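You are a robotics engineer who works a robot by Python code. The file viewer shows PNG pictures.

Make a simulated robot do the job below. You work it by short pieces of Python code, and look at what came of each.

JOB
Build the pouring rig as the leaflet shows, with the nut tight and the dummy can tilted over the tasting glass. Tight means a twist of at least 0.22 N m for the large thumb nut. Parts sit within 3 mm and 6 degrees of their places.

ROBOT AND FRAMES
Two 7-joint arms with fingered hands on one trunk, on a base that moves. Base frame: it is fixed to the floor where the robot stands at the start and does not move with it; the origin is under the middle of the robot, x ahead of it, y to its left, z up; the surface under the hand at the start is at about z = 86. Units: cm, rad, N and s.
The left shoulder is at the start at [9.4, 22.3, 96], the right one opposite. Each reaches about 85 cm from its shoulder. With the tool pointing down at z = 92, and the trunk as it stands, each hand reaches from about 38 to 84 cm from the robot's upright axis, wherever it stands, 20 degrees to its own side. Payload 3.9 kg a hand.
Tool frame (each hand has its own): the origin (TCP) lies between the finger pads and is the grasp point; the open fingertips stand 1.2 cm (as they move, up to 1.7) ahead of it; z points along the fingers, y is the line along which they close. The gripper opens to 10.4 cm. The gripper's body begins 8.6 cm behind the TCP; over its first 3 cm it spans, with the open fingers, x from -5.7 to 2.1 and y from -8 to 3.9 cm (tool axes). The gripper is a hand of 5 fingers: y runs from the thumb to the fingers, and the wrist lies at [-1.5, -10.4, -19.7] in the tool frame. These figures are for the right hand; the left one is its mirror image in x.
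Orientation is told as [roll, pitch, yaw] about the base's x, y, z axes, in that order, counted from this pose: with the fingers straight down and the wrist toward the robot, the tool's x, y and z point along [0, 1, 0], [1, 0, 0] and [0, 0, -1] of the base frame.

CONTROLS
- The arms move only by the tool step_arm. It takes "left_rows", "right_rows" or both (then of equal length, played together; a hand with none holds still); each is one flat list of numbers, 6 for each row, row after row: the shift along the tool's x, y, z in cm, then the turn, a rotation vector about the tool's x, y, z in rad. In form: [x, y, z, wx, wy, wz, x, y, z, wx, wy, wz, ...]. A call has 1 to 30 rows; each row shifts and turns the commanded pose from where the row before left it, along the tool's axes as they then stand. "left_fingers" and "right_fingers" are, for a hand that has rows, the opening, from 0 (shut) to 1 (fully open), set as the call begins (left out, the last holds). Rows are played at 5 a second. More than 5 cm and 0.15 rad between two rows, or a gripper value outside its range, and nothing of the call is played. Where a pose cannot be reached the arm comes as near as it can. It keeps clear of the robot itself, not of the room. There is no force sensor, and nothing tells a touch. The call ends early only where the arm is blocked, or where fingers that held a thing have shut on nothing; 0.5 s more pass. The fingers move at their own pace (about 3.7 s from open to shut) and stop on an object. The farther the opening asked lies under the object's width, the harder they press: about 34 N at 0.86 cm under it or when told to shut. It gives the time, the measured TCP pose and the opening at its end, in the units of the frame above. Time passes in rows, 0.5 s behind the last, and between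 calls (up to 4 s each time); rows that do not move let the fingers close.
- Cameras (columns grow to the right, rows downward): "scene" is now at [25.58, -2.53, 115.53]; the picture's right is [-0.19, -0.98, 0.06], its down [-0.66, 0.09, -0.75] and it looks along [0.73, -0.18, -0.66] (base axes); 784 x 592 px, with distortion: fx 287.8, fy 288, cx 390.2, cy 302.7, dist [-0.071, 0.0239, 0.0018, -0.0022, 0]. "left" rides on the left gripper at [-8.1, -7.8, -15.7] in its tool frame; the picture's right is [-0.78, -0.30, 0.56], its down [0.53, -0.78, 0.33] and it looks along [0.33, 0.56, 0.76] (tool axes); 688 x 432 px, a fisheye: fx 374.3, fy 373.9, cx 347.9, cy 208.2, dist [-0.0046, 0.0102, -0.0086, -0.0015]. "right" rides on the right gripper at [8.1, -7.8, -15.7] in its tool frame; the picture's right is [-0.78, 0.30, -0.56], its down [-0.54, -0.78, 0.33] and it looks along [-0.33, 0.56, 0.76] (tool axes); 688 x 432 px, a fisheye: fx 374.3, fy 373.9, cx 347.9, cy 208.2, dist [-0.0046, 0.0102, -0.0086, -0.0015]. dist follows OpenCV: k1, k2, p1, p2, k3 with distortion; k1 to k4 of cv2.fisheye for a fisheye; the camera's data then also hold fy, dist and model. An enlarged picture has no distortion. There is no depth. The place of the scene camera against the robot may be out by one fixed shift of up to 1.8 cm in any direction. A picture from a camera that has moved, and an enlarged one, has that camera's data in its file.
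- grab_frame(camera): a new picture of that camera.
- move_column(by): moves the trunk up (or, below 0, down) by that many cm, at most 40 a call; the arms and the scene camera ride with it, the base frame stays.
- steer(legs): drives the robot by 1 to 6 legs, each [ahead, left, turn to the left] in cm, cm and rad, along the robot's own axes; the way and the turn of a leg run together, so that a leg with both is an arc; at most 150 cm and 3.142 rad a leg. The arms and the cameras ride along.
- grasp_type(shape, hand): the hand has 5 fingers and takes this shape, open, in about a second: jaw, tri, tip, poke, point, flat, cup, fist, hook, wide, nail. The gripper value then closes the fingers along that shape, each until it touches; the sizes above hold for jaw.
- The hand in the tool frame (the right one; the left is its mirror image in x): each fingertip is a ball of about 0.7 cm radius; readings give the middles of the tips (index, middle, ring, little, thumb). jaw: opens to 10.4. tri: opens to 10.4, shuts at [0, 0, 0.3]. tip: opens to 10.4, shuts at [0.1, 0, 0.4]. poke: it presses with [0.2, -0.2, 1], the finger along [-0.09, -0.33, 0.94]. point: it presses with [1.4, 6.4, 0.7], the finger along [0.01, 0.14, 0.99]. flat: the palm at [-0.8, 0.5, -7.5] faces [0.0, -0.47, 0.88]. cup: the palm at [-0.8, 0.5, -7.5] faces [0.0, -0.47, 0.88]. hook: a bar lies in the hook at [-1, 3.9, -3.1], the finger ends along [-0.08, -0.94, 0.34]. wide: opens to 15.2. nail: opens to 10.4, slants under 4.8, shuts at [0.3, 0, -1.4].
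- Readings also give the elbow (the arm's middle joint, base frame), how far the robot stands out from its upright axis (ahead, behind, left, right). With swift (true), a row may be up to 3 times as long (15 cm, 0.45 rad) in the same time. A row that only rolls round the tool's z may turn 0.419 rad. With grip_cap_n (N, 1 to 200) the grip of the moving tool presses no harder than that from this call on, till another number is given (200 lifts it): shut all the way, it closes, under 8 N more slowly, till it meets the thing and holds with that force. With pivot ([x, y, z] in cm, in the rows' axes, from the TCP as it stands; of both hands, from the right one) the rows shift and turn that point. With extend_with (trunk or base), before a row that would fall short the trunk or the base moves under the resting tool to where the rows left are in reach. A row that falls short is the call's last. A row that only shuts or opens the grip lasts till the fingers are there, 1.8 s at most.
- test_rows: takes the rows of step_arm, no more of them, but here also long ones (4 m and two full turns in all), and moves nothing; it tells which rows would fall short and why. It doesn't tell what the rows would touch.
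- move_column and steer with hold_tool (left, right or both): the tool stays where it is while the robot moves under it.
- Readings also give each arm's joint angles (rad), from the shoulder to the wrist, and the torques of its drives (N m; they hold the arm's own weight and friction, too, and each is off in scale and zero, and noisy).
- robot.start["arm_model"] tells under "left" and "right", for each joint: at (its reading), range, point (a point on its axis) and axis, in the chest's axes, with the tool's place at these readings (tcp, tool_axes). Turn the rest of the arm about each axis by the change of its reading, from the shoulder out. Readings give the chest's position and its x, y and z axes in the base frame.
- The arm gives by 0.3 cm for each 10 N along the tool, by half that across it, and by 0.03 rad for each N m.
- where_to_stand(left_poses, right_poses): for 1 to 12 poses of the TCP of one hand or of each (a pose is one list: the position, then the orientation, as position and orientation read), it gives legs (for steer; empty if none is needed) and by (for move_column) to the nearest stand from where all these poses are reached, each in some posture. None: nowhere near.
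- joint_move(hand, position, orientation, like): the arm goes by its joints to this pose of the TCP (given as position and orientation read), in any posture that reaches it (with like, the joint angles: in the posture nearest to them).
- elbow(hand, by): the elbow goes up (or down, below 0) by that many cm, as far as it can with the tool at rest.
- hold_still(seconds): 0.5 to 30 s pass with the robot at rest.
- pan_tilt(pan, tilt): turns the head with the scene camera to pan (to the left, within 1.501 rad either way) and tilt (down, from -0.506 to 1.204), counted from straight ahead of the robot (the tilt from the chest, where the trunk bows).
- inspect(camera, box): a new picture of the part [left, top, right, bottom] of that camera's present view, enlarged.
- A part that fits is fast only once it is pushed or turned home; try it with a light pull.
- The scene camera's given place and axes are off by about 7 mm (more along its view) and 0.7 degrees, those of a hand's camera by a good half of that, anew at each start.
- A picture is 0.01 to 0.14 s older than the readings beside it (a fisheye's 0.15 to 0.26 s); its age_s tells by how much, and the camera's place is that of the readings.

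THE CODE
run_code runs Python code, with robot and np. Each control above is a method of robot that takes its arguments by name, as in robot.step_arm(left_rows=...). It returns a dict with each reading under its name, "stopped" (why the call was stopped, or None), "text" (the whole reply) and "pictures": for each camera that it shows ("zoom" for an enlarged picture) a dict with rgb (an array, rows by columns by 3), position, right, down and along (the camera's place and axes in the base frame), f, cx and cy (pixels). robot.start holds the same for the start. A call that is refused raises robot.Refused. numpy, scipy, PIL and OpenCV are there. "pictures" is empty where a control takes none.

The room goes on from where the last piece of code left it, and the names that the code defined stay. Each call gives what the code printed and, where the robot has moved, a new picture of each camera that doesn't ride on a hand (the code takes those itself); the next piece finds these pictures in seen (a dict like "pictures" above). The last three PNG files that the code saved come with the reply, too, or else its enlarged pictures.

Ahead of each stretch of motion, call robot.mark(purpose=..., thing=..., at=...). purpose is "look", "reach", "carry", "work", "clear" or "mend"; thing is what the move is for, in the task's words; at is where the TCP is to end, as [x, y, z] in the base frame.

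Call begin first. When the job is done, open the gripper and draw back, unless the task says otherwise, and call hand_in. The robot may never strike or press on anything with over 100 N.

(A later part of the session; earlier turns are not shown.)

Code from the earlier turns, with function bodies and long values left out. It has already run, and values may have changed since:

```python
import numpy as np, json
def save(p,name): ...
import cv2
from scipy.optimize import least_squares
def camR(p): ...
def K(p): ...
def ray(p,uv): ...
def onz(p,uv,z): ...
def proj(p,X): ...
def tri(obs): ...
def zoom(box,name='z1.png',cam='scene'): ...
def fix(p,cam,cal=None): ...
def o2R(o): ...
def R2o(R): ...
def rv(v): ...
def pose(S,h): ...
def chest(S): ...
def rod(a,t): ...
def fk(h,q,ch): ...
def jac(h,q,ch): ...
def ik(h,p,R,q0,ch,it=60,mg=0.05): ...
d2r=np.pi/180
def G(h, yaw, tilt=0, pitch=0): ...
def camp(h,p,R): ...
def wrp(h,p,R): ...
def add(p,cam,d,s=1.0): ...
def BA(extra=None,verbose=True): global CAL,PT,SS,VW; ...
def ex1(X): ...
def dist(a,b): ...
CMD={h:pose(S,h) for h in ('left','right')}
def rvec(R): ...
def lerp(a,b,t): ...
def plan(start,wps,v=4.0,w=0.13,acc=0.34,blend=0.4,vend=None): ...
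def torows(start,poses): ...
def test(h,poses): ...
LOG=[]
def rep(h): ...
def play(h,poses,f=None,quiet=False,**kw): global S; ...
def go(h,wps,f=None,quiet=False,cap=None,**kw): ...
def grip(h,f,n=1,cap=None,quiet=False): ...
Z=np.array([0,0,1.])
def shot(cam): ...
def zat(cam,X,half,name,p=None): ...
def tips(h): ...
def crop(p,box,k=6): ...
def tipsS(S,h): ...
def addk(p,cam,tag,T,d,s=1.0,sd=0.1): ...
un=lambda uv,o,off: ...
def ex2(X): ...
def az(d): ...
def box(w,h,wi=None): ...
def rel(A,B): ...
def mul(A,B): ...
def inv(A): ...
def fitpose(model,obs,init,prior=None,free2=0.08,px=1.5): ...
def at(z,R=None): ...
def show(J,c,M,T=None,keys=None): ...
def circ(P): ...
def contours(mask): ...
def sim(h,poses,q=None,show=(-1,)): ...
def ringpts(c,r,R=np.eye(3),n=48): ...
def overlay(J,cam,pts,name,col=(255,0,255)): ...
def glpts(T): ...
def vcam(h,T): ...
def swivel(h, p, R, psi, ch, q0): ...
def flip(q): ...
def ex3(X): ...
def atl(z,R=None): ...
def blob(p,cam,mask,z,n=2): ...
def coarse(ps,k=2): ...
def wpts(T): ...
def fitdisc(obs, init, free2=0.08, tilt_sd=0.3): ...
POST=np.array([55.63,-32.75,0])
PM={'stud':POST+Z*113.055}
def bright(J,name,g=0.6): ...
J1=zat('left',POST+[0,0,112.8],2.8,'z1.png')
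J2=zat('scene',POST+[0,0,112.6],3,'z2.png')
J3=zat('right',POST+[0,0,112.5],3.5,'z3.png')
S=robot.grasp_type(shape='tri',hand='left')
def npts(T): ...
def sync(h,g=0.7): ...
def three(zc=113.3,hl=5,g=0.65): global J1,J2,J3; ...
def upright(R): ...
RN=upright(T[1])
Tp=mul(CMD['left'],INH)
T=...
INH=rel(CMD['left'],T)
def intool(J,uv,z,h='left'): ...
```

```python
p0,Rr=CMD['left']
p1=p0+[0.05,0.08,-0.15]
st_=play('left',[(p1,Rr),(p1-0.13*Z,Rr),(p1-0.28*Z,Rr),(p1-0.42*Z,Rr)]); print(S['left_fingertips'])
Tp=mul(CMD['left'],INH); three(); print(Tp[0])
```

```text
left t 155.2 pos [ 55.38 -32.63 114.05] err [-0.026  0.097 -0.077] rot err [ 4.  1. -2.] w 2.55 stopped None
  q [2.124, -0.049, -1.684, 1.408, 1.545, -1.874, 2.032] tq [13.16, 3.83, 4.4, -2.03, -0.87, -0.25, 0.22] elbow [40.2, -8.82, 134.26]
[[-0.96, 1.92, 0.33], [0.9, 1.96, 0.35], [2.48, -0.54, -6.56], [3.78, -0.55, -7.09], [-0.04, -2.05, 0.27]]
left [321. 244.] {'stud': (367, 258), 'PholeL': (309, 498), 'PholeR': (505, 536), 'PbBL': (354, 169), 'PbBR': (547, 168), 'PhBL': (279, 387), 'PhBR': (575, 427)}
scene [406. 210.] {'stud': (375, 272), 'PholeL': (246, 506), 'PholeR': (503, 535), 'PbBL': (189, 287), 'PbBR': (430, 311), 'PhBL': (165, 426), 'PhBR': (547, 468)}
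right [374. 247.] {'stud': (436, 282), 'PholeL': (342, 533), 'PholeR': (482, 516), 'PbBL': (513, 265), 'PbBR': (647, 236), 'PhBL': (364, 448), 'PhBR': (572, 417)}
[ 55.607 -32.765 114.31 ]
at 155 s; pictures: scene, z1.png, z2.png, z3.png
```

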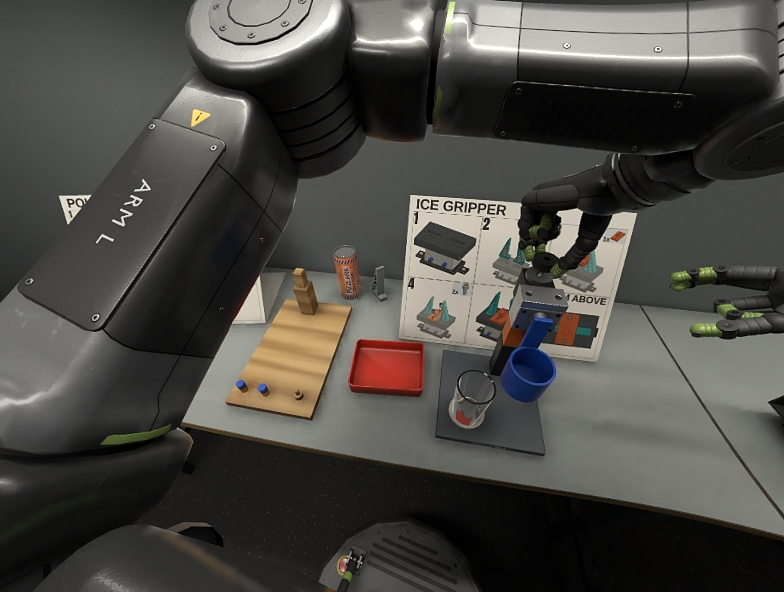

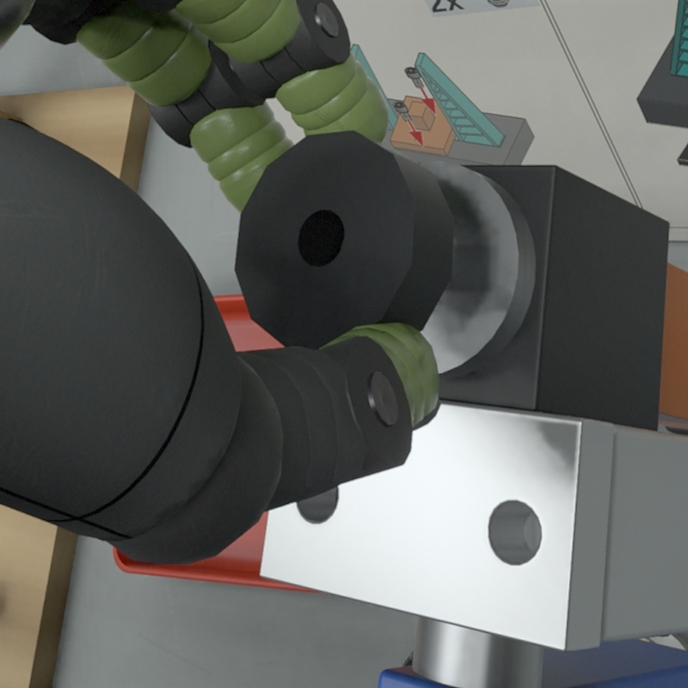

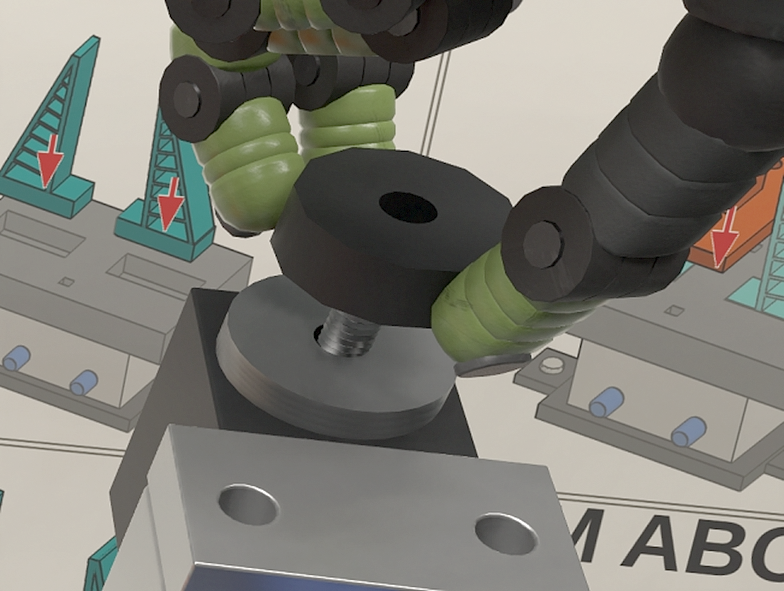

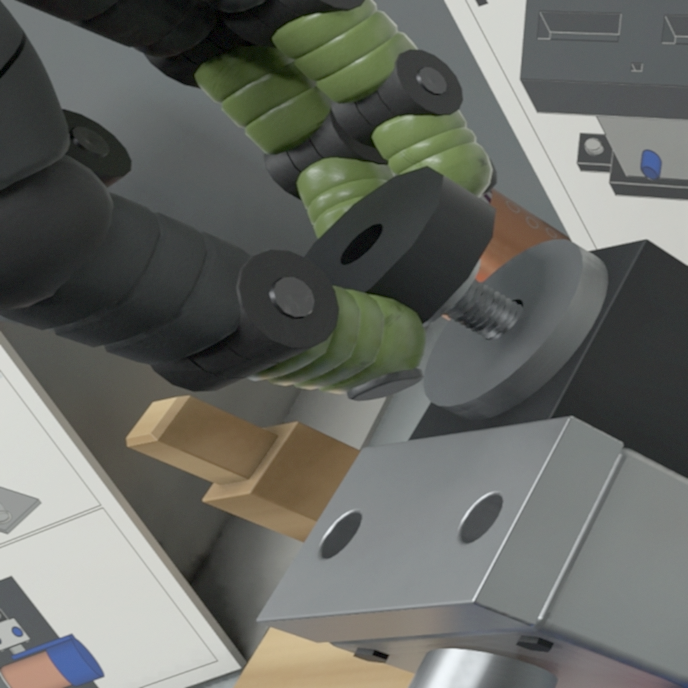

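```python
def nutz(l,s,r,lh,sh=(249,504.5),rh=(480.5,517.5)):
    return fitdisc([(J1,'left',[(0,0,l)],dict(PholeR=lh)),(J2,'scene',[(0,0,s)],dict(PholeL=sh)),(J3,'right',[(0,0,r)],dict(PholeR=rh))],Tp,tilt_sd=0.001)
T=nutz((321.5,237.5),(408.5,207.5),(362,244),(515,532)); print(intool(J1,(321.5,237.5),-0.15))
def force(S1,S0,h='left'):
    p,R,P,J=jac(h,np.array(S1[h+'_joint angles']),chest(S1)); dt=np.array(S1[h+'_joint torques'])-np.array(S0[h+'_joint torques'])
    w=1/np.array([.6,.6,.4,.4,.12,.12,.08]); A=J[:3].T/100
    return np.linalg.lstsq(A*w[:,None],dt*w,rcond=None)[0].round(1)  # force the hand applies
S_free=LOG[-2][2]; print('force',force(S,S_free))
p0,Rr=CMD['left']
st_=play('left',[(p0-0.12*Z,Rr),(p0-0.25*Z,Rr)]); print(S['left_fingertips']); print('force',force(S,S_free))
Tp=mul(CMD['left'],INH); three(); print(Tp[0])
```

```text
fit [ 55.577 -32.708 114.425] axis [-0.009 -0.003  1.   ] rms 0.82 max 1.7 cam offs [ 0.11 -0.13 -0.    0.04 -0.06 -0.03 -0.02 -0.03  0.04] sd [0.018 0.02  0.021 0.001 0.001]
[-0.004  0.021 -0.15 ]
force [ 0.6  0.1 -1.4]
left t 155.7 pos [ 55.44 -32.67 113.76] err [ 0.034  0.057 -0.117] rot err [ 4.  1. -2.] w 2.55 stopped None
  q [2.119, -0.049, -1.686, 1.408, 1.541, -1.873, 2.033] tq [13.37, 3.38, 4.62, -2.46, -0.87, -0.29, 0.27] elbow [40.53, -9.08, 134.11]
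[[-0.96, 1.92, 0.33], [0.9, 1.96, 0.35], [2.48, -0.54, -6.56], [3.78, -0.55, -7.09], [-0.04, -2.05, 0.27]]
force [ 0.4 -0.1 -0.6]
left [334. 249.] {'stud': (371, 260), 'PholeL': (314, 502), 'PholeR': (509, 538), 'PbBL': (360, 174), 'PbBR': (551, 171), 'PhBL': (285, 392), 'PhBR': (578, 428)}
scene [399. 223.] {'stud': (375, 273), 'PholeL': (245, 506), 'PholeR': (502, 535), 'PbBL': (188, 287), 'PbBR': (429, 311), 'PhBL': (165, 426), 'PhBR': (546, 468)}
right [386. 254.] {'stud': (436, 282), 'PholeL': (343, 533), 'PholeR': (482, 516), 'PbBL': (513, 265), 'PbBR': (647, 236), 'PhBL': (364, 448), 'PhBR': (573, 417)}
[ 55.607 -32.765 114.06 ]
at 156 s; pictures: scene, z1.png, z2.png, z3.png
```

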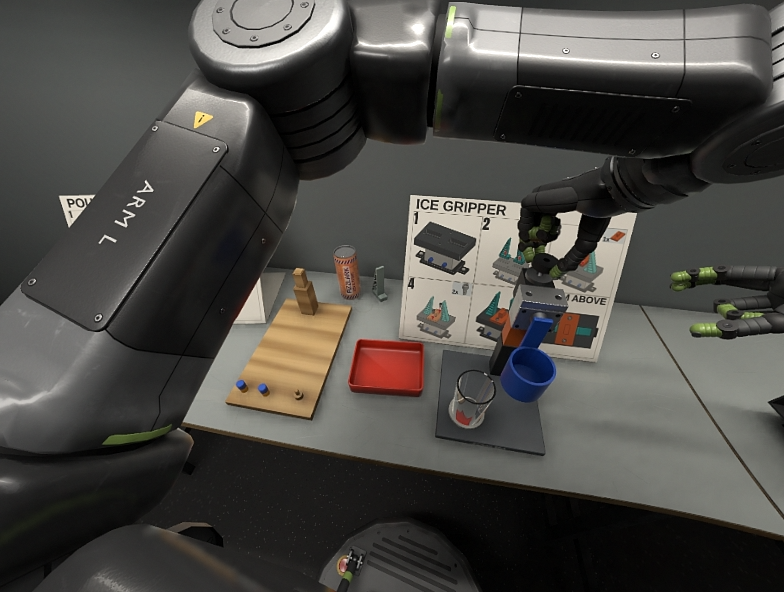

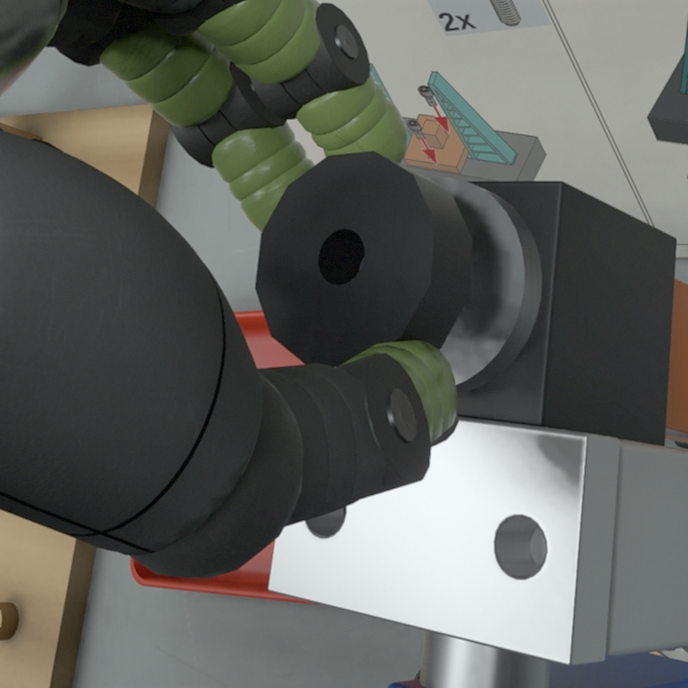

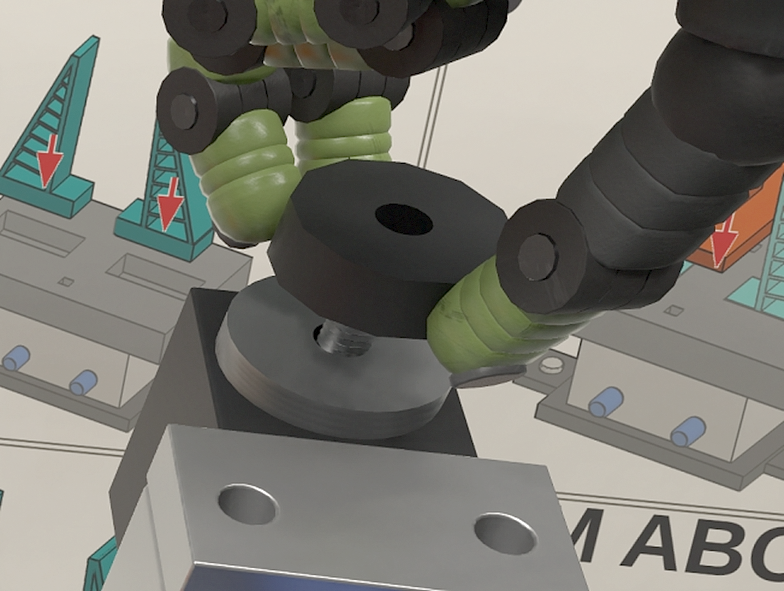

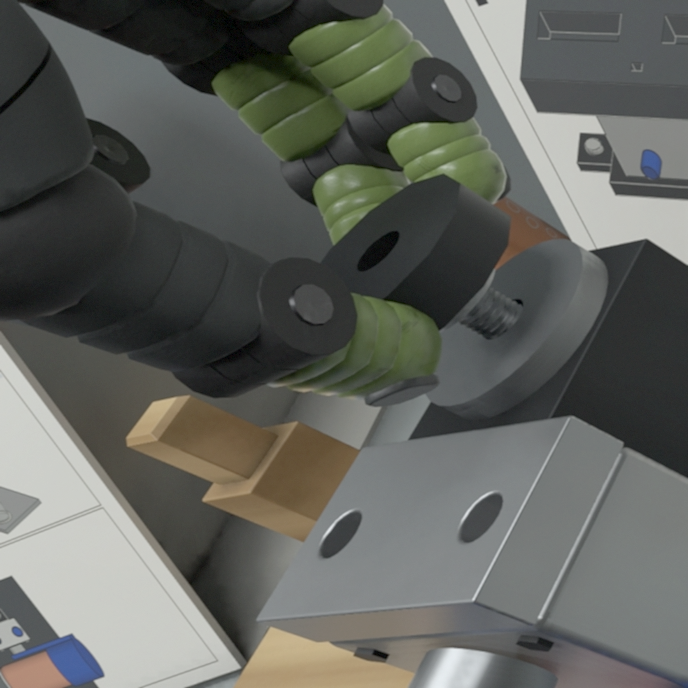

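```python
S_free=dict(S)
for i in range(4):
    p0,Rr=CMD['left']
    st_=play('left',[(p0-0.26*Z,Rr)],quiet=True); F=force(S,S_free); print('z',CMD['left'][0][2].round(2),S['left_position'],'force',F,S['left_joint torques'],S['left_grip_width'])
    if st_ or F[2]<-2.5: break
print(S['left_fingertips'])
Tp=mul(CMD['left'],INH); three(); print(Tp[0])
```

```text
z 113.62 [55.32, -32.62, 113.58] force [-0.1  0.2 -0.7] [13.06, 3.64, 4.49, -2.13, -0.81, -0.3, 0.23] 2.55
z 113.36 [55.41, -32.69, 113.38] force [-1.1 -1.1 -1.2] [12.85, 2.19, 4.71, -2.05, -0.52, -0.06, 0.22] 2.55
z 113.1 [55.38, -32.69, 113.33] force [-2.3 -0.  -5.9] [10.9, 2.62, 3.64, -0.96, 0.17, -0.1, 0.12] 2.56
[[-0.91, 1.9, 0.27], [0.9, 1.96, 0.35], [2.48, -0.54, -6.56], [3.78, -0.55, -7.09], [-0.03, -2.12, 0.32]]
left [363. 259.] {'stud': (371, 260), 'PholeL': (314, 501), 'PholeR': (507, 538), 'PbBL': (362, 174), 'PbBR': (552, 172), 'PhBL': (285, 391), 'PhBR': (577, 429)}
scene [382. 262.] {'stud': (376, 272), 'PholeL': (246, 505), 'PholeR': (503, 534), 'PbBL': (190, 287), 'PbBR': (430, 311), 'PhBL': (166, 425), 'PhBR': (547, 468)}
right [429. 275.] {'stud': (440, 280), 'PholeL': (346, 531), 'PholeR': (486, 514), 'PbBL': (516, 264), 'PbBR': (650, 235), 'PhBL': (367, 446), 'PhBR': (576, 415)}
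[ 55.607 -32.765 113.28 ]
at 157 s; pictures: scene, z1.png, z2.png, z3.png
```

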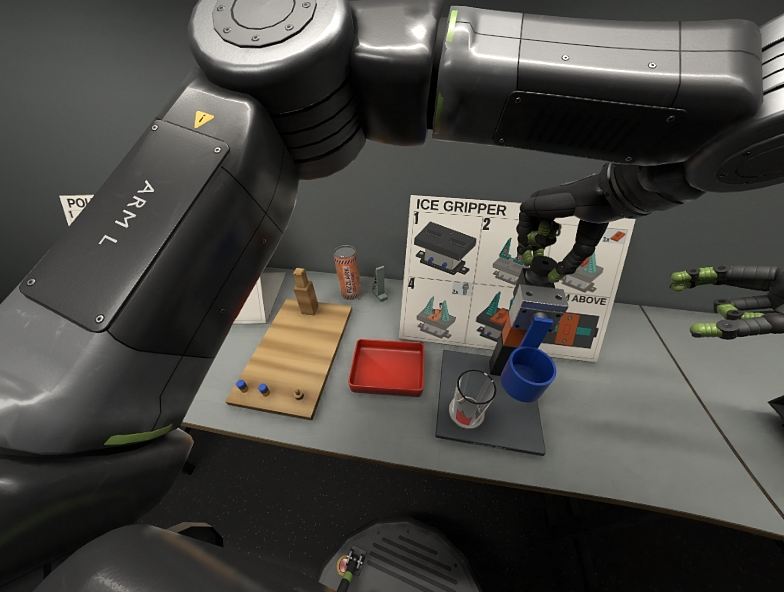

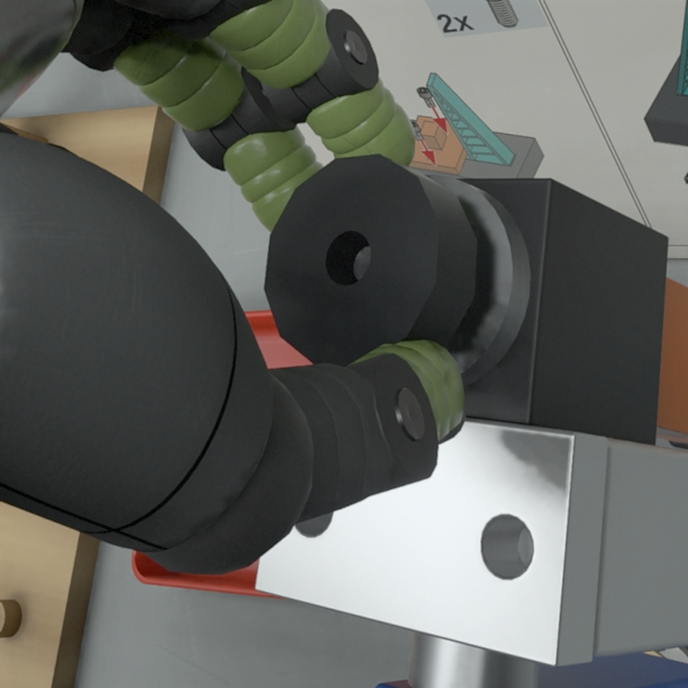

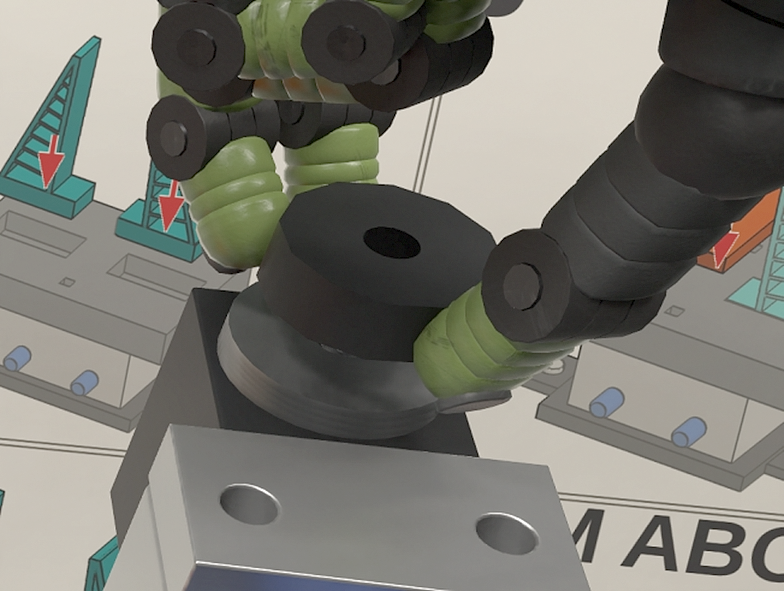

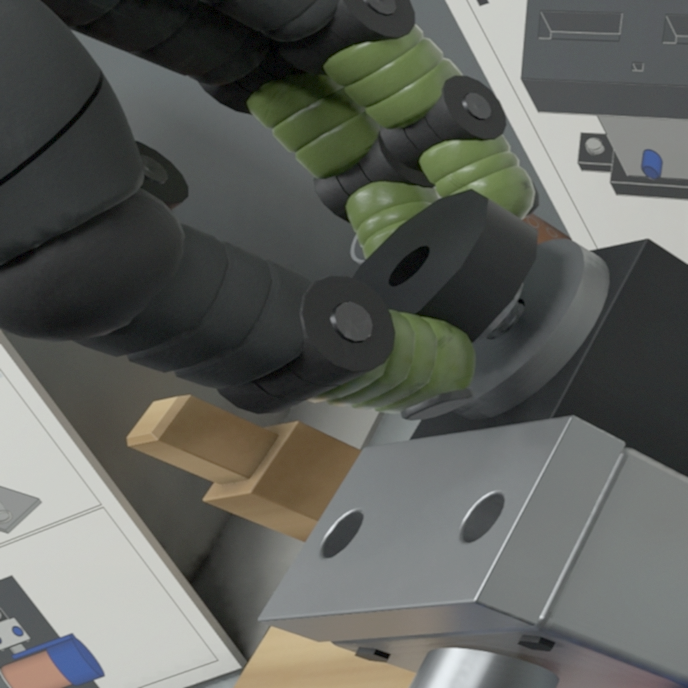

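```python
T=nutz((348.5,257.5),(391.5,242.5),(409,265.5),(507.5,546.5),rh=(482.5,516.5))
p0,Rr=CMD['left']; y0=np.degrees(R2o(Rr)[2]); print(p0,R2o(Rr)/d2r)
CN=np.array([55.47,-32.74,0])
robot.mark(purpose='work',thing='large thumb nut',at=[55.5,-32.7,112.9])
box_s=[505,245,580,302]; box_r=[85,235,175,325]
def stand_shift():
    a=robot.inspect(camera='scene',box=[510,284,575,333])['pictures']['zoom']; return a
def white_block(J): return J
ps=plan(CMD['left'],[(CN+Z*113.13,G('left',-50,0))],w=0.145,acc=0.5)
st_=play('left',ps); print(S['left_fingertips'])
Tp=(POST+Z*113.62,np.eye(3)); three()
```

```text
fit [ 55.648 -32.739 113.637] axis [-0.009 -0.003  1.   ] rms 0.4 max 1.3 cam offs [-0.1  -0.04  0.03  0.01 -0.04  0.01 -0.05  0.02  0.01] sd [0.019 0.02  0.021 0.001 0.001]
[ 55.406 -32.727 113.097] [ 1.352 -0.249 39.997]
left t 160.0 pos [ 55.47 -32.72 113.36] err [0.   0.02 0.23] rot err [ 1.  2. -2.] w 2.32 stopped None
  q [1.899, 0.377, -1.468, 1.691, 1.564, -1.173, 0.52] tq [12.26, -0.45, 4.98, -0.18, 0.1, 0.38, 0.19] elbow [41.78, 5.15, 127.31]
[[-0.81, 1.85, 0.4], [0.9, 1.96, 0.35], [2.48, -0.54, -6.56], [3.78, -0.55, -7.09], [0.0, -2.08, 0.27]]
left [277. 303.] {'stud': (296, 310), 'PholeL': (555, 470), 'PholeR': (573, 229), 'PbBL': (255, 439), 'PbBR': (287, 226), 'PhBL': (446, 523), 'PhBR': (482, 172)}
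scene [392. 249.] {'stud': (379, 277), 'PholeL': (250, 510), 'PholeR': (507, 540), 'PbBL': (193, 291), 'PbBR': (434, 316), 'PhBL': (169, 430), 'PhBR': (550, 473)}
right [413. 267.] {'stud': (441, 283), 'PholeL': (348, 533), 'PholeR': (487, 516), 'PbBL': (517, 266), 'PbBR': (651, 237), 'PhBL': (369, 448), 'PhBR': (577, 417)}
at 160 s; pictures: scene, z1.png, z2.png, z3.png
```

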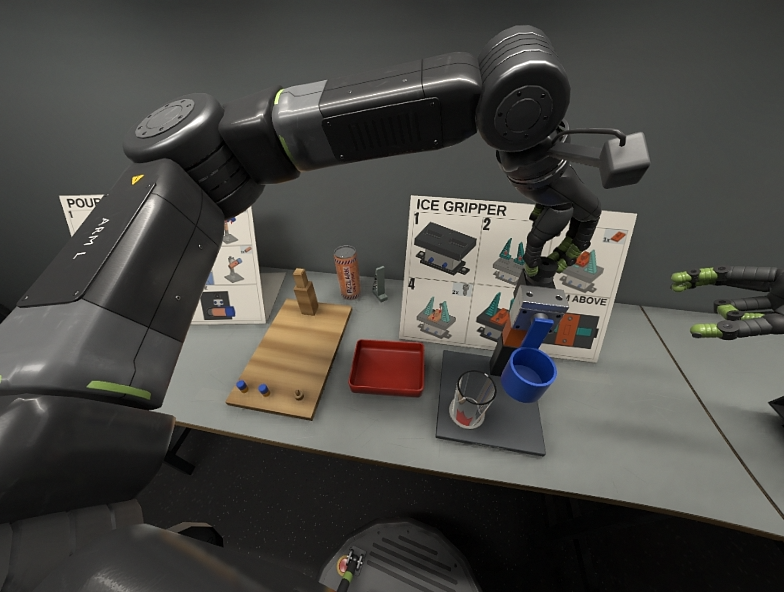

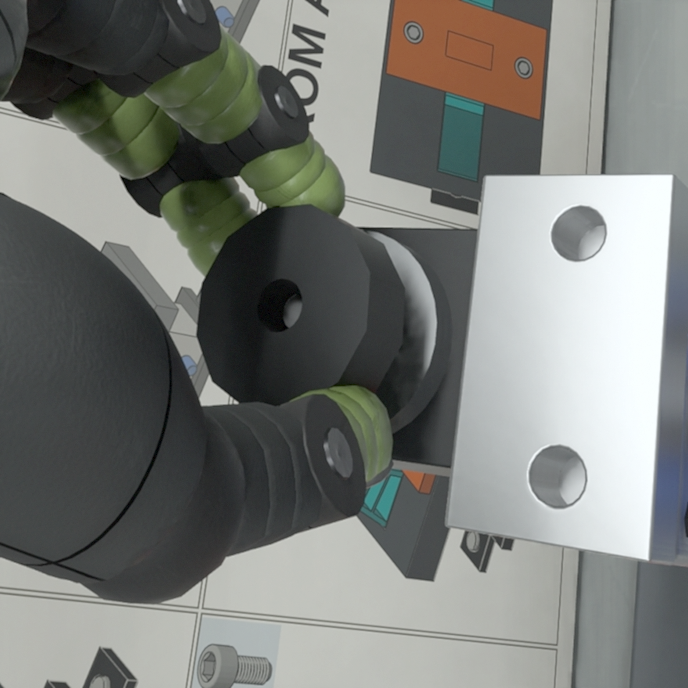

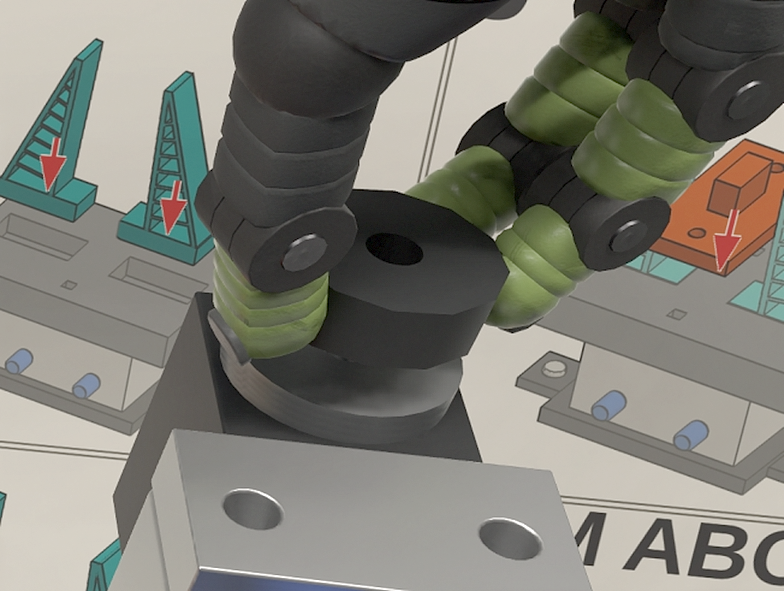

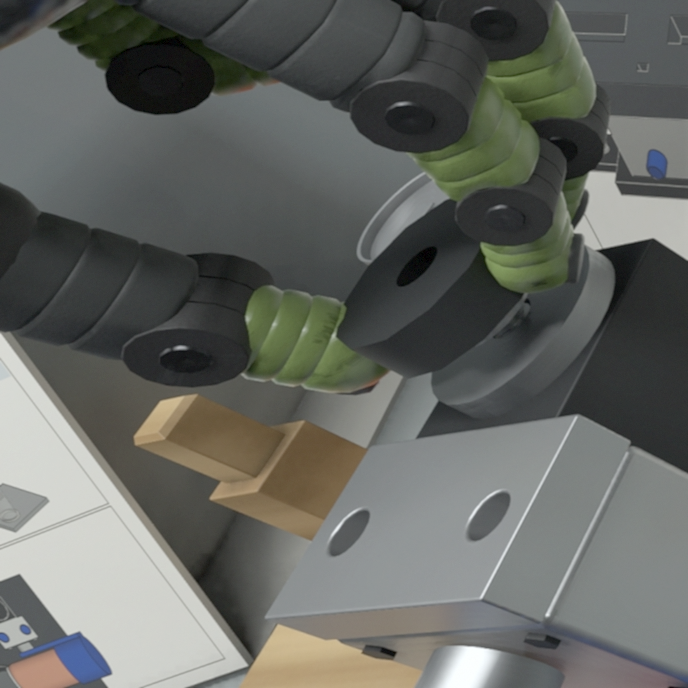

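```python
def roll(y1,z1,w=0.28,acc=0.34,f=None,cap=None,quiet=True):
    p0,Rr=CMD['left']; y0=np.degrees(R2o(Rr)[2]); tot=abs(y1-y0)*d2r/w; n=1
    while True:
        k=np.arange(1,n+1); sp=np.minimum(1,np.minimum(k*acc,(n+1-k)*acc))
        if sp.sum()>=tot: break
        n+=1
    u=np.cumsum(sp)/sp.sum()
    ps=[(p0+(CN+Z*z1-p0)*t,G('left',y0+(y1-y0)*t,0)) for t in u]
    r=robot.test_rows(left_rows=torows(CMD['left'],ps)); assert r['text'].startswith('every row is in reach'),r['text']
    return play('left',ps,f,quiet,**({'grip_cap_n':cap} if cap else {}))
def wrench(S1,S0,h='left'):
    p,R,P,J=jac(h,np.array(S1[h+'_joint angles']),chest(S1)); dt=np.array(S1[h+'_joint torques'])-np.array(S0[h+'_joint torques'])
    w=1/np.array([.6,.6,.4,.4,.08,.08,.04]); A=np.c_[J[:3].T/100,J[3:].T]; pr=np.diag(1/np.array([6,6,8,.1,.1,1]))
    M=np.vstack([A*w[:,None],pr]); x=np.linalg.lstsq(M,np.r_[dt*w,np.zeros(6)],rcond=None)[0]
    return x.round(2),np.sqrt(np.diag(np.linalg.inv(M.T@M)))[5].round(2)
roll(-140,113.1,quiet=False); Sg=dict(S); print(S['left_fingertips'])
grip('left',0.46,1); print(wrench(Sg,S)); print([l for l in S['text'].split('\n') if 'allow' in l])
three()
```

```text
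left t 161.9 pos [ 55.4  -32.63 113.29] err [-0.07  0.11  0.19] rot err [-5.  1.  5.] w 2.31 stopped None
  q [1.724, 0.019, -1.211, 0.885, 2.112, -1.85, -1.353] tq [13.84, -0.53, 2.53, 1.33, 0.34, -0.28, 0.17] elbow [44.33, -6.56, 122.68]
[[-0.81, 1.85, 0.4], [0.9, 1.96, 0.35], [2.48, -0.54, -6.56], [3.78, -0.55, -7.09], [0.08, -2.09, 0.3]]
left t 163.6 pos [ 55.48 -32.78 112.98] err [ 0.01 -0.04 -0.12] rot err [2. 4. 3.] w 4.88 stopped None
  q [1.719, 0.021, -1.213, 0.888, 2.11, -1.85, -1.353] tq [16.5, 0.59, 4.61, 0.97, 0.66, 0.19, 0.19] elbow [44.25, -6.47, 122.81]
(array([-2.35,  0.47, -6.65,  0.03, -0.01, -0.07]), np.float64(0.07))
["left joints allow a turn about the tool's z of: [0.349, -3.84]"]
left [315. 388.] {'stud': (336, 395), 'PholeL': (530, 196), 'PholeR': (344, 205), 'PbBL': (498, 555), 'PbBR': (292, 527), 'PhBL': (575, 297), 'PhBR': (284, 296)}
scene [388. 249.] {'stud': (375, 278), 'PholeL': (246, 511), 'PholeR': (503, 540), 'PbBL': (189, 292), 'PbBR': (430, 316), 'PhBL': (165, 431), 'PhBR': (546, 473)}
right [409. 267.] {'stud': (436, 283), 'PholeL': (343, 534), 'PholeR': (482, 517), 'PbBL': (513, 266), 'PbBR': (648, 237), 'PhBL': (364, 449), 'PhBR': (573, 418)}
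at 164 s; pictures: scene, z1.png, z2.png, z3.png
```

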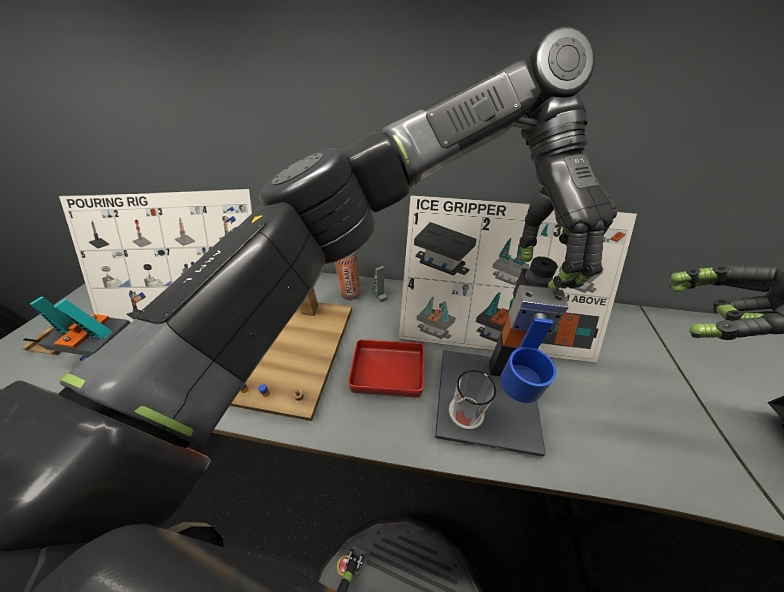

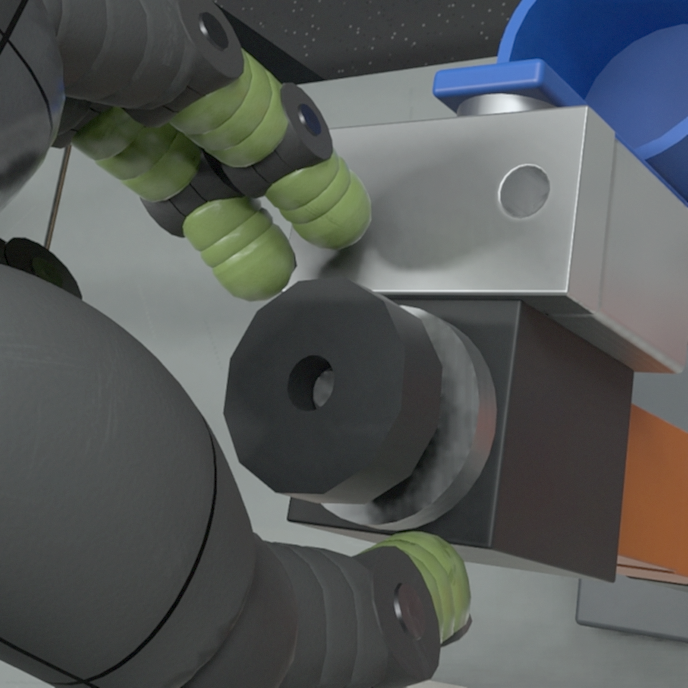

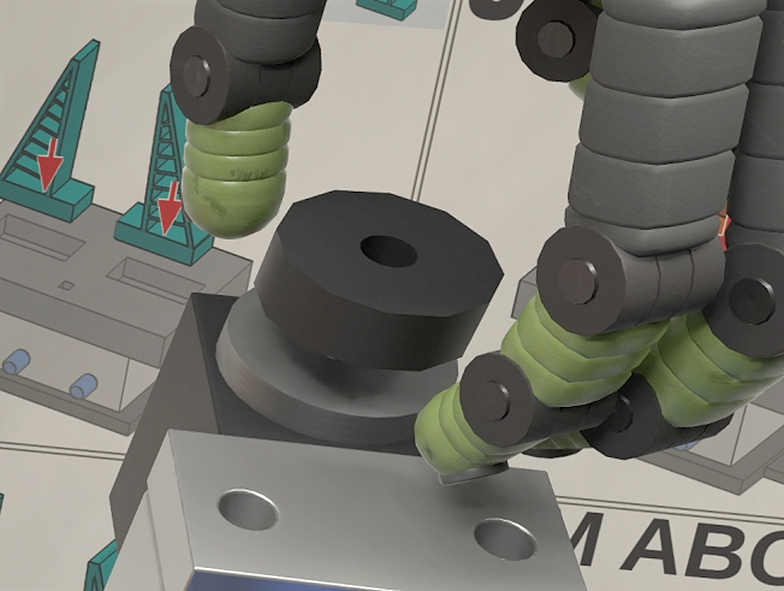

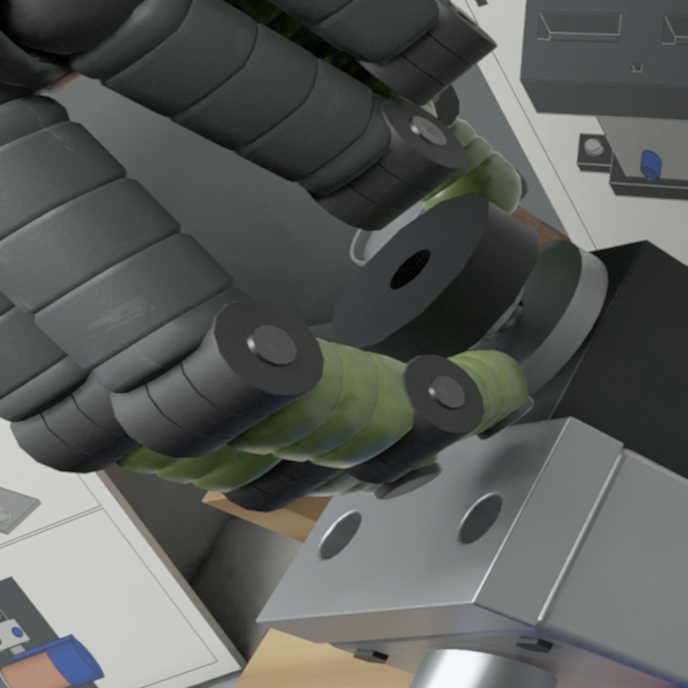

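```python
import time
uv=proj(fix(shot('scene'),'scene'),POST+[-1.0,0,113.3]); BOXN=[uv[0]-44,uv[1]-33,uv[0]+44,uv[1]+33]
REF=zoom(BOXN,'n0.png')
def gray(J): return cv2.GaussianBlur((J['rgb'].astype(np.float32).mean(2)/255)**0.6,(0,0),1.2)
def track(J0,J,c,hw,hh,s=45):
    a=gray(J0); b=gray(J); x,y=int(c[0]),int(c[1]); t=a[y-hh:y+hh,x-hw:x+hw]; x0,y0=max(0,x-hw-s),max(0,y-hh-s)
    m=cv2.matchTemplate(b[y0:y+hh+s,x0:x+hw+s],t,cv2.TM_CCOEFF_NORMED); _,mx,_,(i,j)=cv2.minMaxLoc(m)
    sub=lambda l,c,r:0.5*(l-r)/(l-2*c+r)
    di=sub(*m[j,i-1:i+2]) if 0<i<m.shape[1]-1 else 0; dj=sub(*m[j-1:j+2,i]) if 0<j<m.shape[0]-1 else 0
    return np.array([x0+i+di-(x-hw),y0+j+dj-(y-hh)]),mx
qr=fix(REF,'scene'); uN=proj(qr,POST+Z*113.57); uH=proj(qr,PM['PholeL']); dZ=proj(qr,POST+Z*114.07)-proj(qr,POST+Z*113.07)
def nutheight(name='z2.png'):
    J=zoom(BOXN,name); bright(J,name,0.65); a,m1=track(REF,J,uN,42,26); b,m2=track(REF,J,uH,45,35)
    return 113.57+(a-b)@dZ/(dZ@dZ),round(m1,2),round(m2,2)
NT=113.57; NS=1
def stroke(cap=13):
    global NT,NS,Sg
    assert not roll(50,NT-0.3,w=0.4,acc=0.4)
    assert not grip('left',0,1,cap=cap,quiet=True)
    w0=S['left_grip_width']
    st_=roll(-140,NT-0.42,w=0.3); Sg=dict(S)
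    if st_: return True
    J=zat('left',POST+Z*113.3,3.6,'z1.png'); bright(J,'z1.png')
    assert not grip('left',0.44,1,quiet=True)
    h=nutheight(); NS+=1; W=wrench(Sg,S)
    print('stroke',NS,'t',S['t'],'w',w0,Sg['left_grip_width'],'top',round(h[0],3),'drop',round(NT-h[0],3),h[1:],'wrench',W,'tips',Sg['left_fingertips'][:2],Sg['left_fingertips'][4],'err',pose(S,'left')[0]-CMD['left'][0])
    d=NT-h[0]; NT=h[0]
    return d<0.035 or W[0][5]<-0.2
for i in range(3):
    if stroke(): break
```

```text
stroke 2 t 172.4 w 2.74 2.68 top 113.561 drop 0.009 (0.99, 1.0) wrench (array([-4.31,  0.29,  2.02,  0.  ,  0.02, -0.07]), np.float64(0.07)) tips [[-0.74, 2.04, 0.26], [0.94, 1.86, 0.33]] [-0.01, -2.24, 0.31] err [ 0.03  0.09 -0.12]
at 172 s; pictures: scene, n0.png, z1.png, z2.png
```

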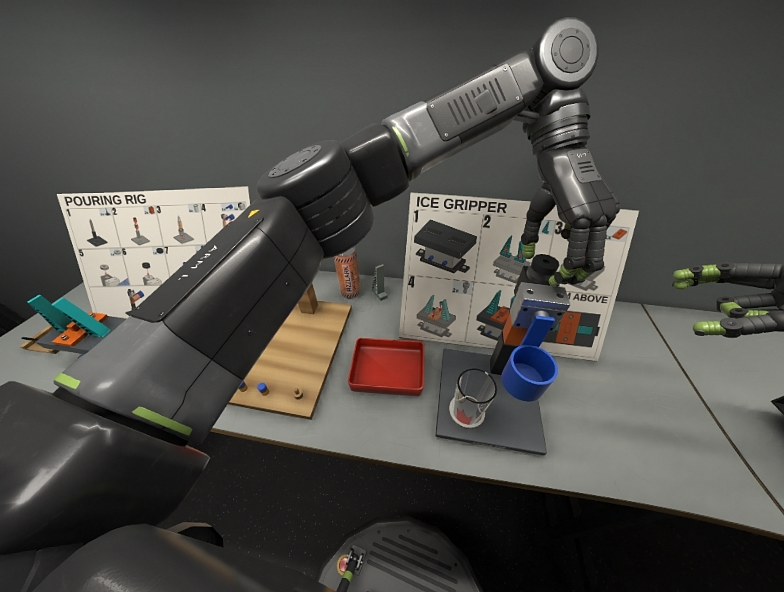

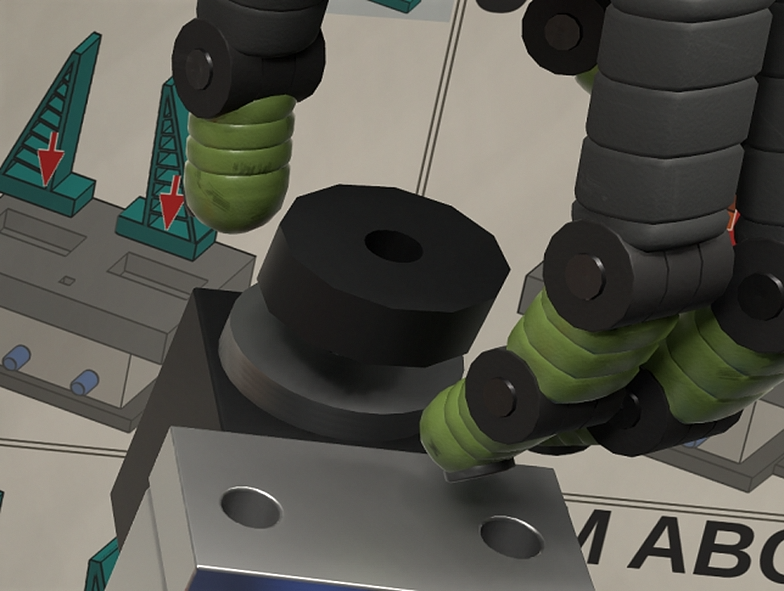

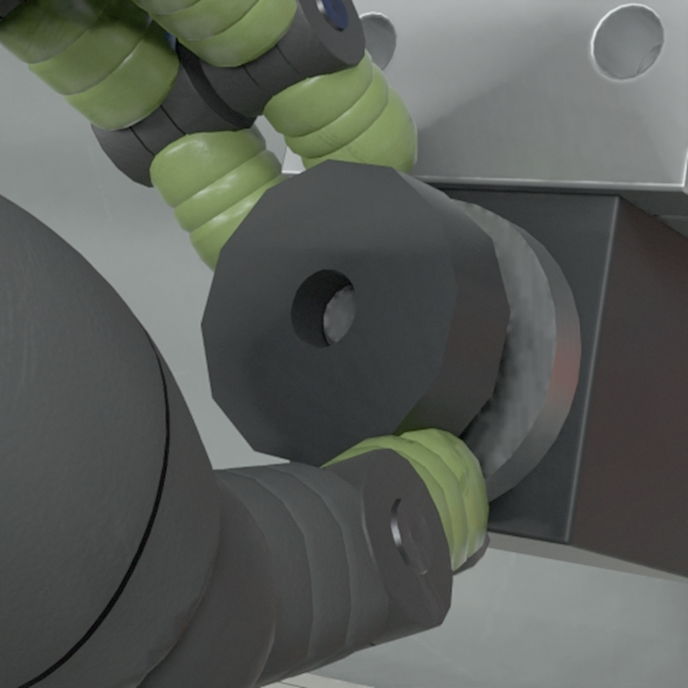

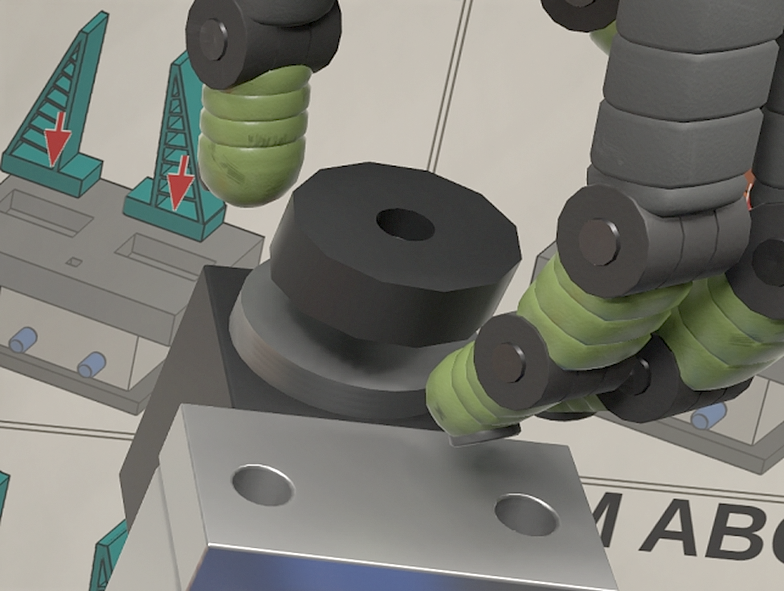

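```python
def nuth(J,cam,uvN,stat):
    def res(x):
        q=fix(J,cam); q['position']=q['position']-x[1:4]
        return np.r_[proj(q,POST+Z*x[0])-uvN,np.ravel([proj(q,PM[k])-v for k,v in stat.items()]),x[1:4]/0.1]
    s=least_squares(res,[113.5,0,0,0]); return round(s.x[0],3),s.fun.round(1)
Jn=zoom(BOXN,'z2.png')
print(REF['position'],Jn['position'],S['chest position'],S['trunk travel left (down, up)'],S['right_position'])
print(nuth(REF,'scene',(394,246),dict(PbBL=(194,289),PholeL=(251.5,507),PholeR=(512,537))))
print(nuth(Jn,'scene',(405,224.5),dict(PbBL=(204,266),PholeL=(262.5,484.5),PholeR=(527,514.5))))
J3=zat('right',POST+[-0.8,0,113.3],4.5,'z3.png'); bright(J3,'z3.png',.65)
J4=zat('right',POST+[0,0,112.2],2.2,'z1.png'); bright(J4,'z1.png',.5)
for L in LOG[-5:]: print(L[2]['t'],L[2]['chest position'],L[2]['left_joint angles'],L[2]['left_joint torques'],L[2]['left_position'],L[1][0])
```

```text
[ 20.21 -24.18 137.77] [ 20.34 -24.17 137.33] [8.0, -27.48, 117.92] [-29.7, 9.5] [56.94, -52.22, 110.96]
(np.float64(113.578), array([ 0.6,  0.3,  0.1, -2. ,  0. ,  1. , -0.8,  0.5,  0.5, -0.5, -0.1]))
(np.float64(113.502), array([ 0.8,  0.4, -0. , -2.2,  0.4,  1.1, -1.2,  0.5,  0.4, -0.4, -0. ]))
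163.6 [7.94, -27.63, 118.29] [1.719, 0.021, -1.213, 0.888, 2.11, -1.85, -1.353] [16.5, 0.59, 4.61, 0.97, 0.66, 0.19, 0.19] [55.48, -32.78, 112.98] [ 55.47 -32.74 113.1 ]
166.0 [7.9, -27.59, 118.11] [2.131, -0.087, -1.731, 1.36, 1.609, -1.899, 2.194] [13.03, 3.41, 4.28, -2.9, -0.62, -0.45, 0.19] [55.37, -32.74, 113.34] [ 55.47 -32.74 113.27]
167.7 [7.88, -27.54, 118.11] [2.131, -0.089, -1.731, 1.36, 1.611, -1.899, 2.19] [13.84, 3.23, 4.42, -2.8, -0.88, -0.3, 0.23] [55.45, -32.67, 113.12] [ 55.47 -32.74 113.27]
170.9 [8.1, -27.71, 117.83] [1.742, 0.026, -1.239, 0.885, 2.149, -1.838, -1.36] [17.03, -0.8, 5.31, 1.48, 1.55, -0.37, 0.31] [55.4, -32.75, 113.04] [ 55.47 -32.74 113.15]
172.4 [8.0, -27.48, 117.92] [1.745, 0.023, -1.243, 0.881, 2.142, -1.845, -1.358] [16.46, 0.63, 4.54, 0.9, 0.64, 0.16, 0.19] [55.5, -32.65, 113.03] [ 55.47 -32.74 113.15]
at 172 s; pictures: z2.png, z3.png, z1.png
```

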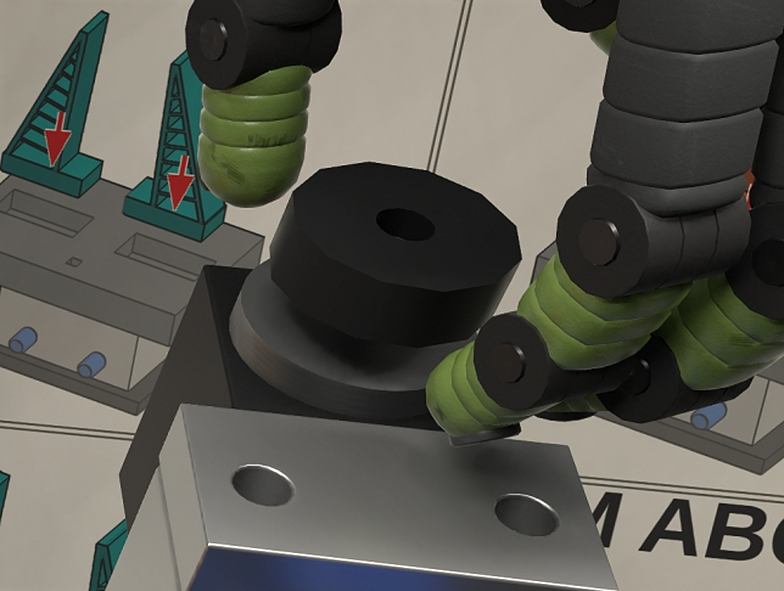

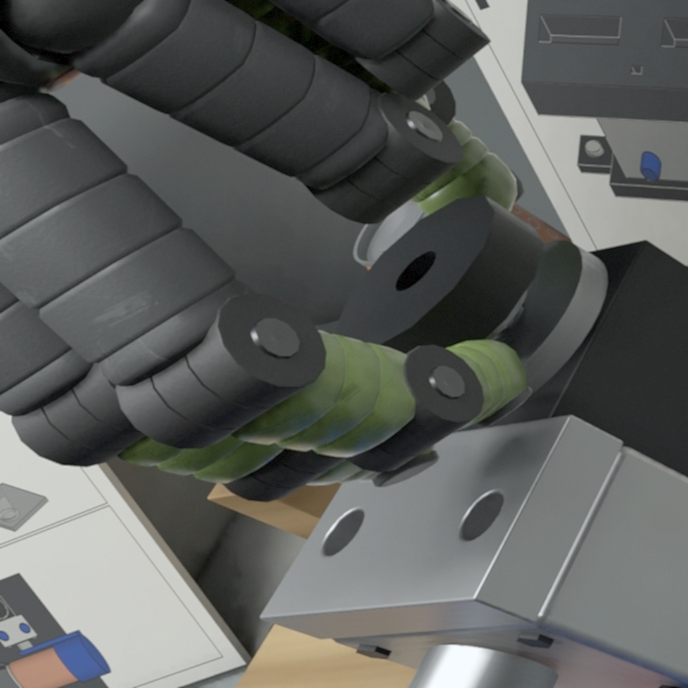

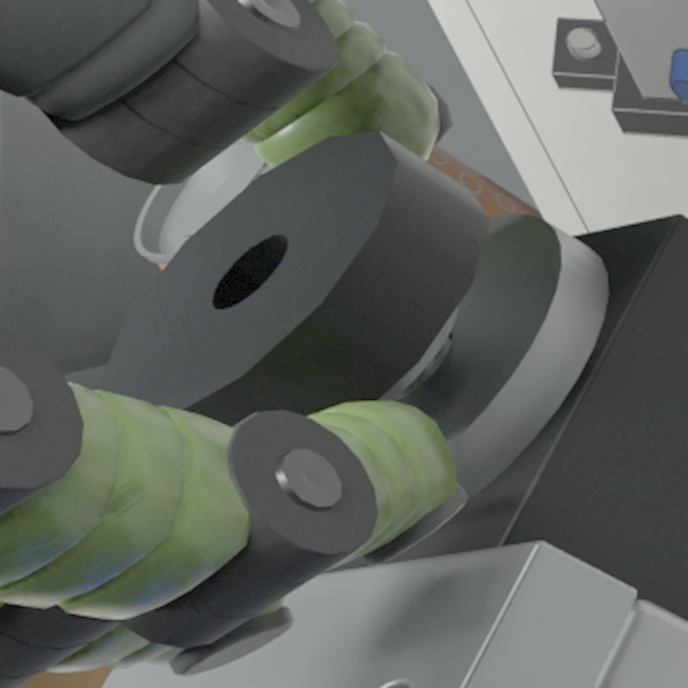

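```python
def nutheight(name='z2.png'):
    J=zoom(BOXN,name); bright(J,name,0.65)
    a,m1=track(REF,J,(394,246),42,26,90); b,m2=track(REF,J,(251,507),45,35,70); c,m3=track(REF,J,(194,289),25,25,90)
    z,r=nuth(J,'scene',a+(394,246),dict(PholeL=b+(251.5,507),PbBL=c+(194,289)))
    return z,round(m1,2),round(m2,2),round(m3,2),abs(r).max()
print(nutheight()); NT=nutheight()[0]; CN=np.array([55.54,-32.74,0])
for i in range(3):
    if stroke(): break
print(S['chest position'])
J4=zat('right',POST+[0,0,112.2],2.2,'z3.png'); bright(J4,'z3.png',.5)
```

```text
(np.float64(113.525), 0.99, 1.0, 0.97, np.float64(1.8))
stroke 3 t 182.2 w 2.7 2.68 top 113.484 drop 0.04 (0.89, 1.0, 1.0, np.float64(1.7)) wrench (array([ 1.71, -2.11,  0.68,  0.05, -0.04, -0.1 ]), np.float64(0.07)) tips [[-0.78, 1.9, 0.44], [0.89, 1.82, 0.32]] [-0.11, -2.15, 0.22] err [-0.07  -0.01  -0.084]
stroke 4 t 191.3 w 2.69 2.46 top 113.446 drop 0.038 (0.73, 1.0, 0.99, np.float64(1.5)) wrench (array([-0.46, -2.06, -0.8 ,  0.05, -0.03, -0.11]), np.float64(0.07)) tips [[-0.86, 1.82, 0.39], [0.91, 1.71, 0.36]] [-0.09, -2.19, 0.33] err [ 0.02  -0.1   -0.004]
stroke 5 t 200.4 w 2.34 2.2 top 113.444 drop 0.002 (0.56, 0.99, 0.99, np.float64(1.5)) wrench (array([ 4.3 , -3.66,  0.53,  0.06, -0.04, -0.14]), np.float64(0.07)) tips [[-0.9, 1.65, 0.48], [0.85, 1.87, 0.37]] [0.01, -2.23, 0.31] err [ 0.09  -0.11  -0.076]
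[7.94, -27.63, 118.31]
at 200 s; pictures: scene, z1.png, z2.png, z3.png
```

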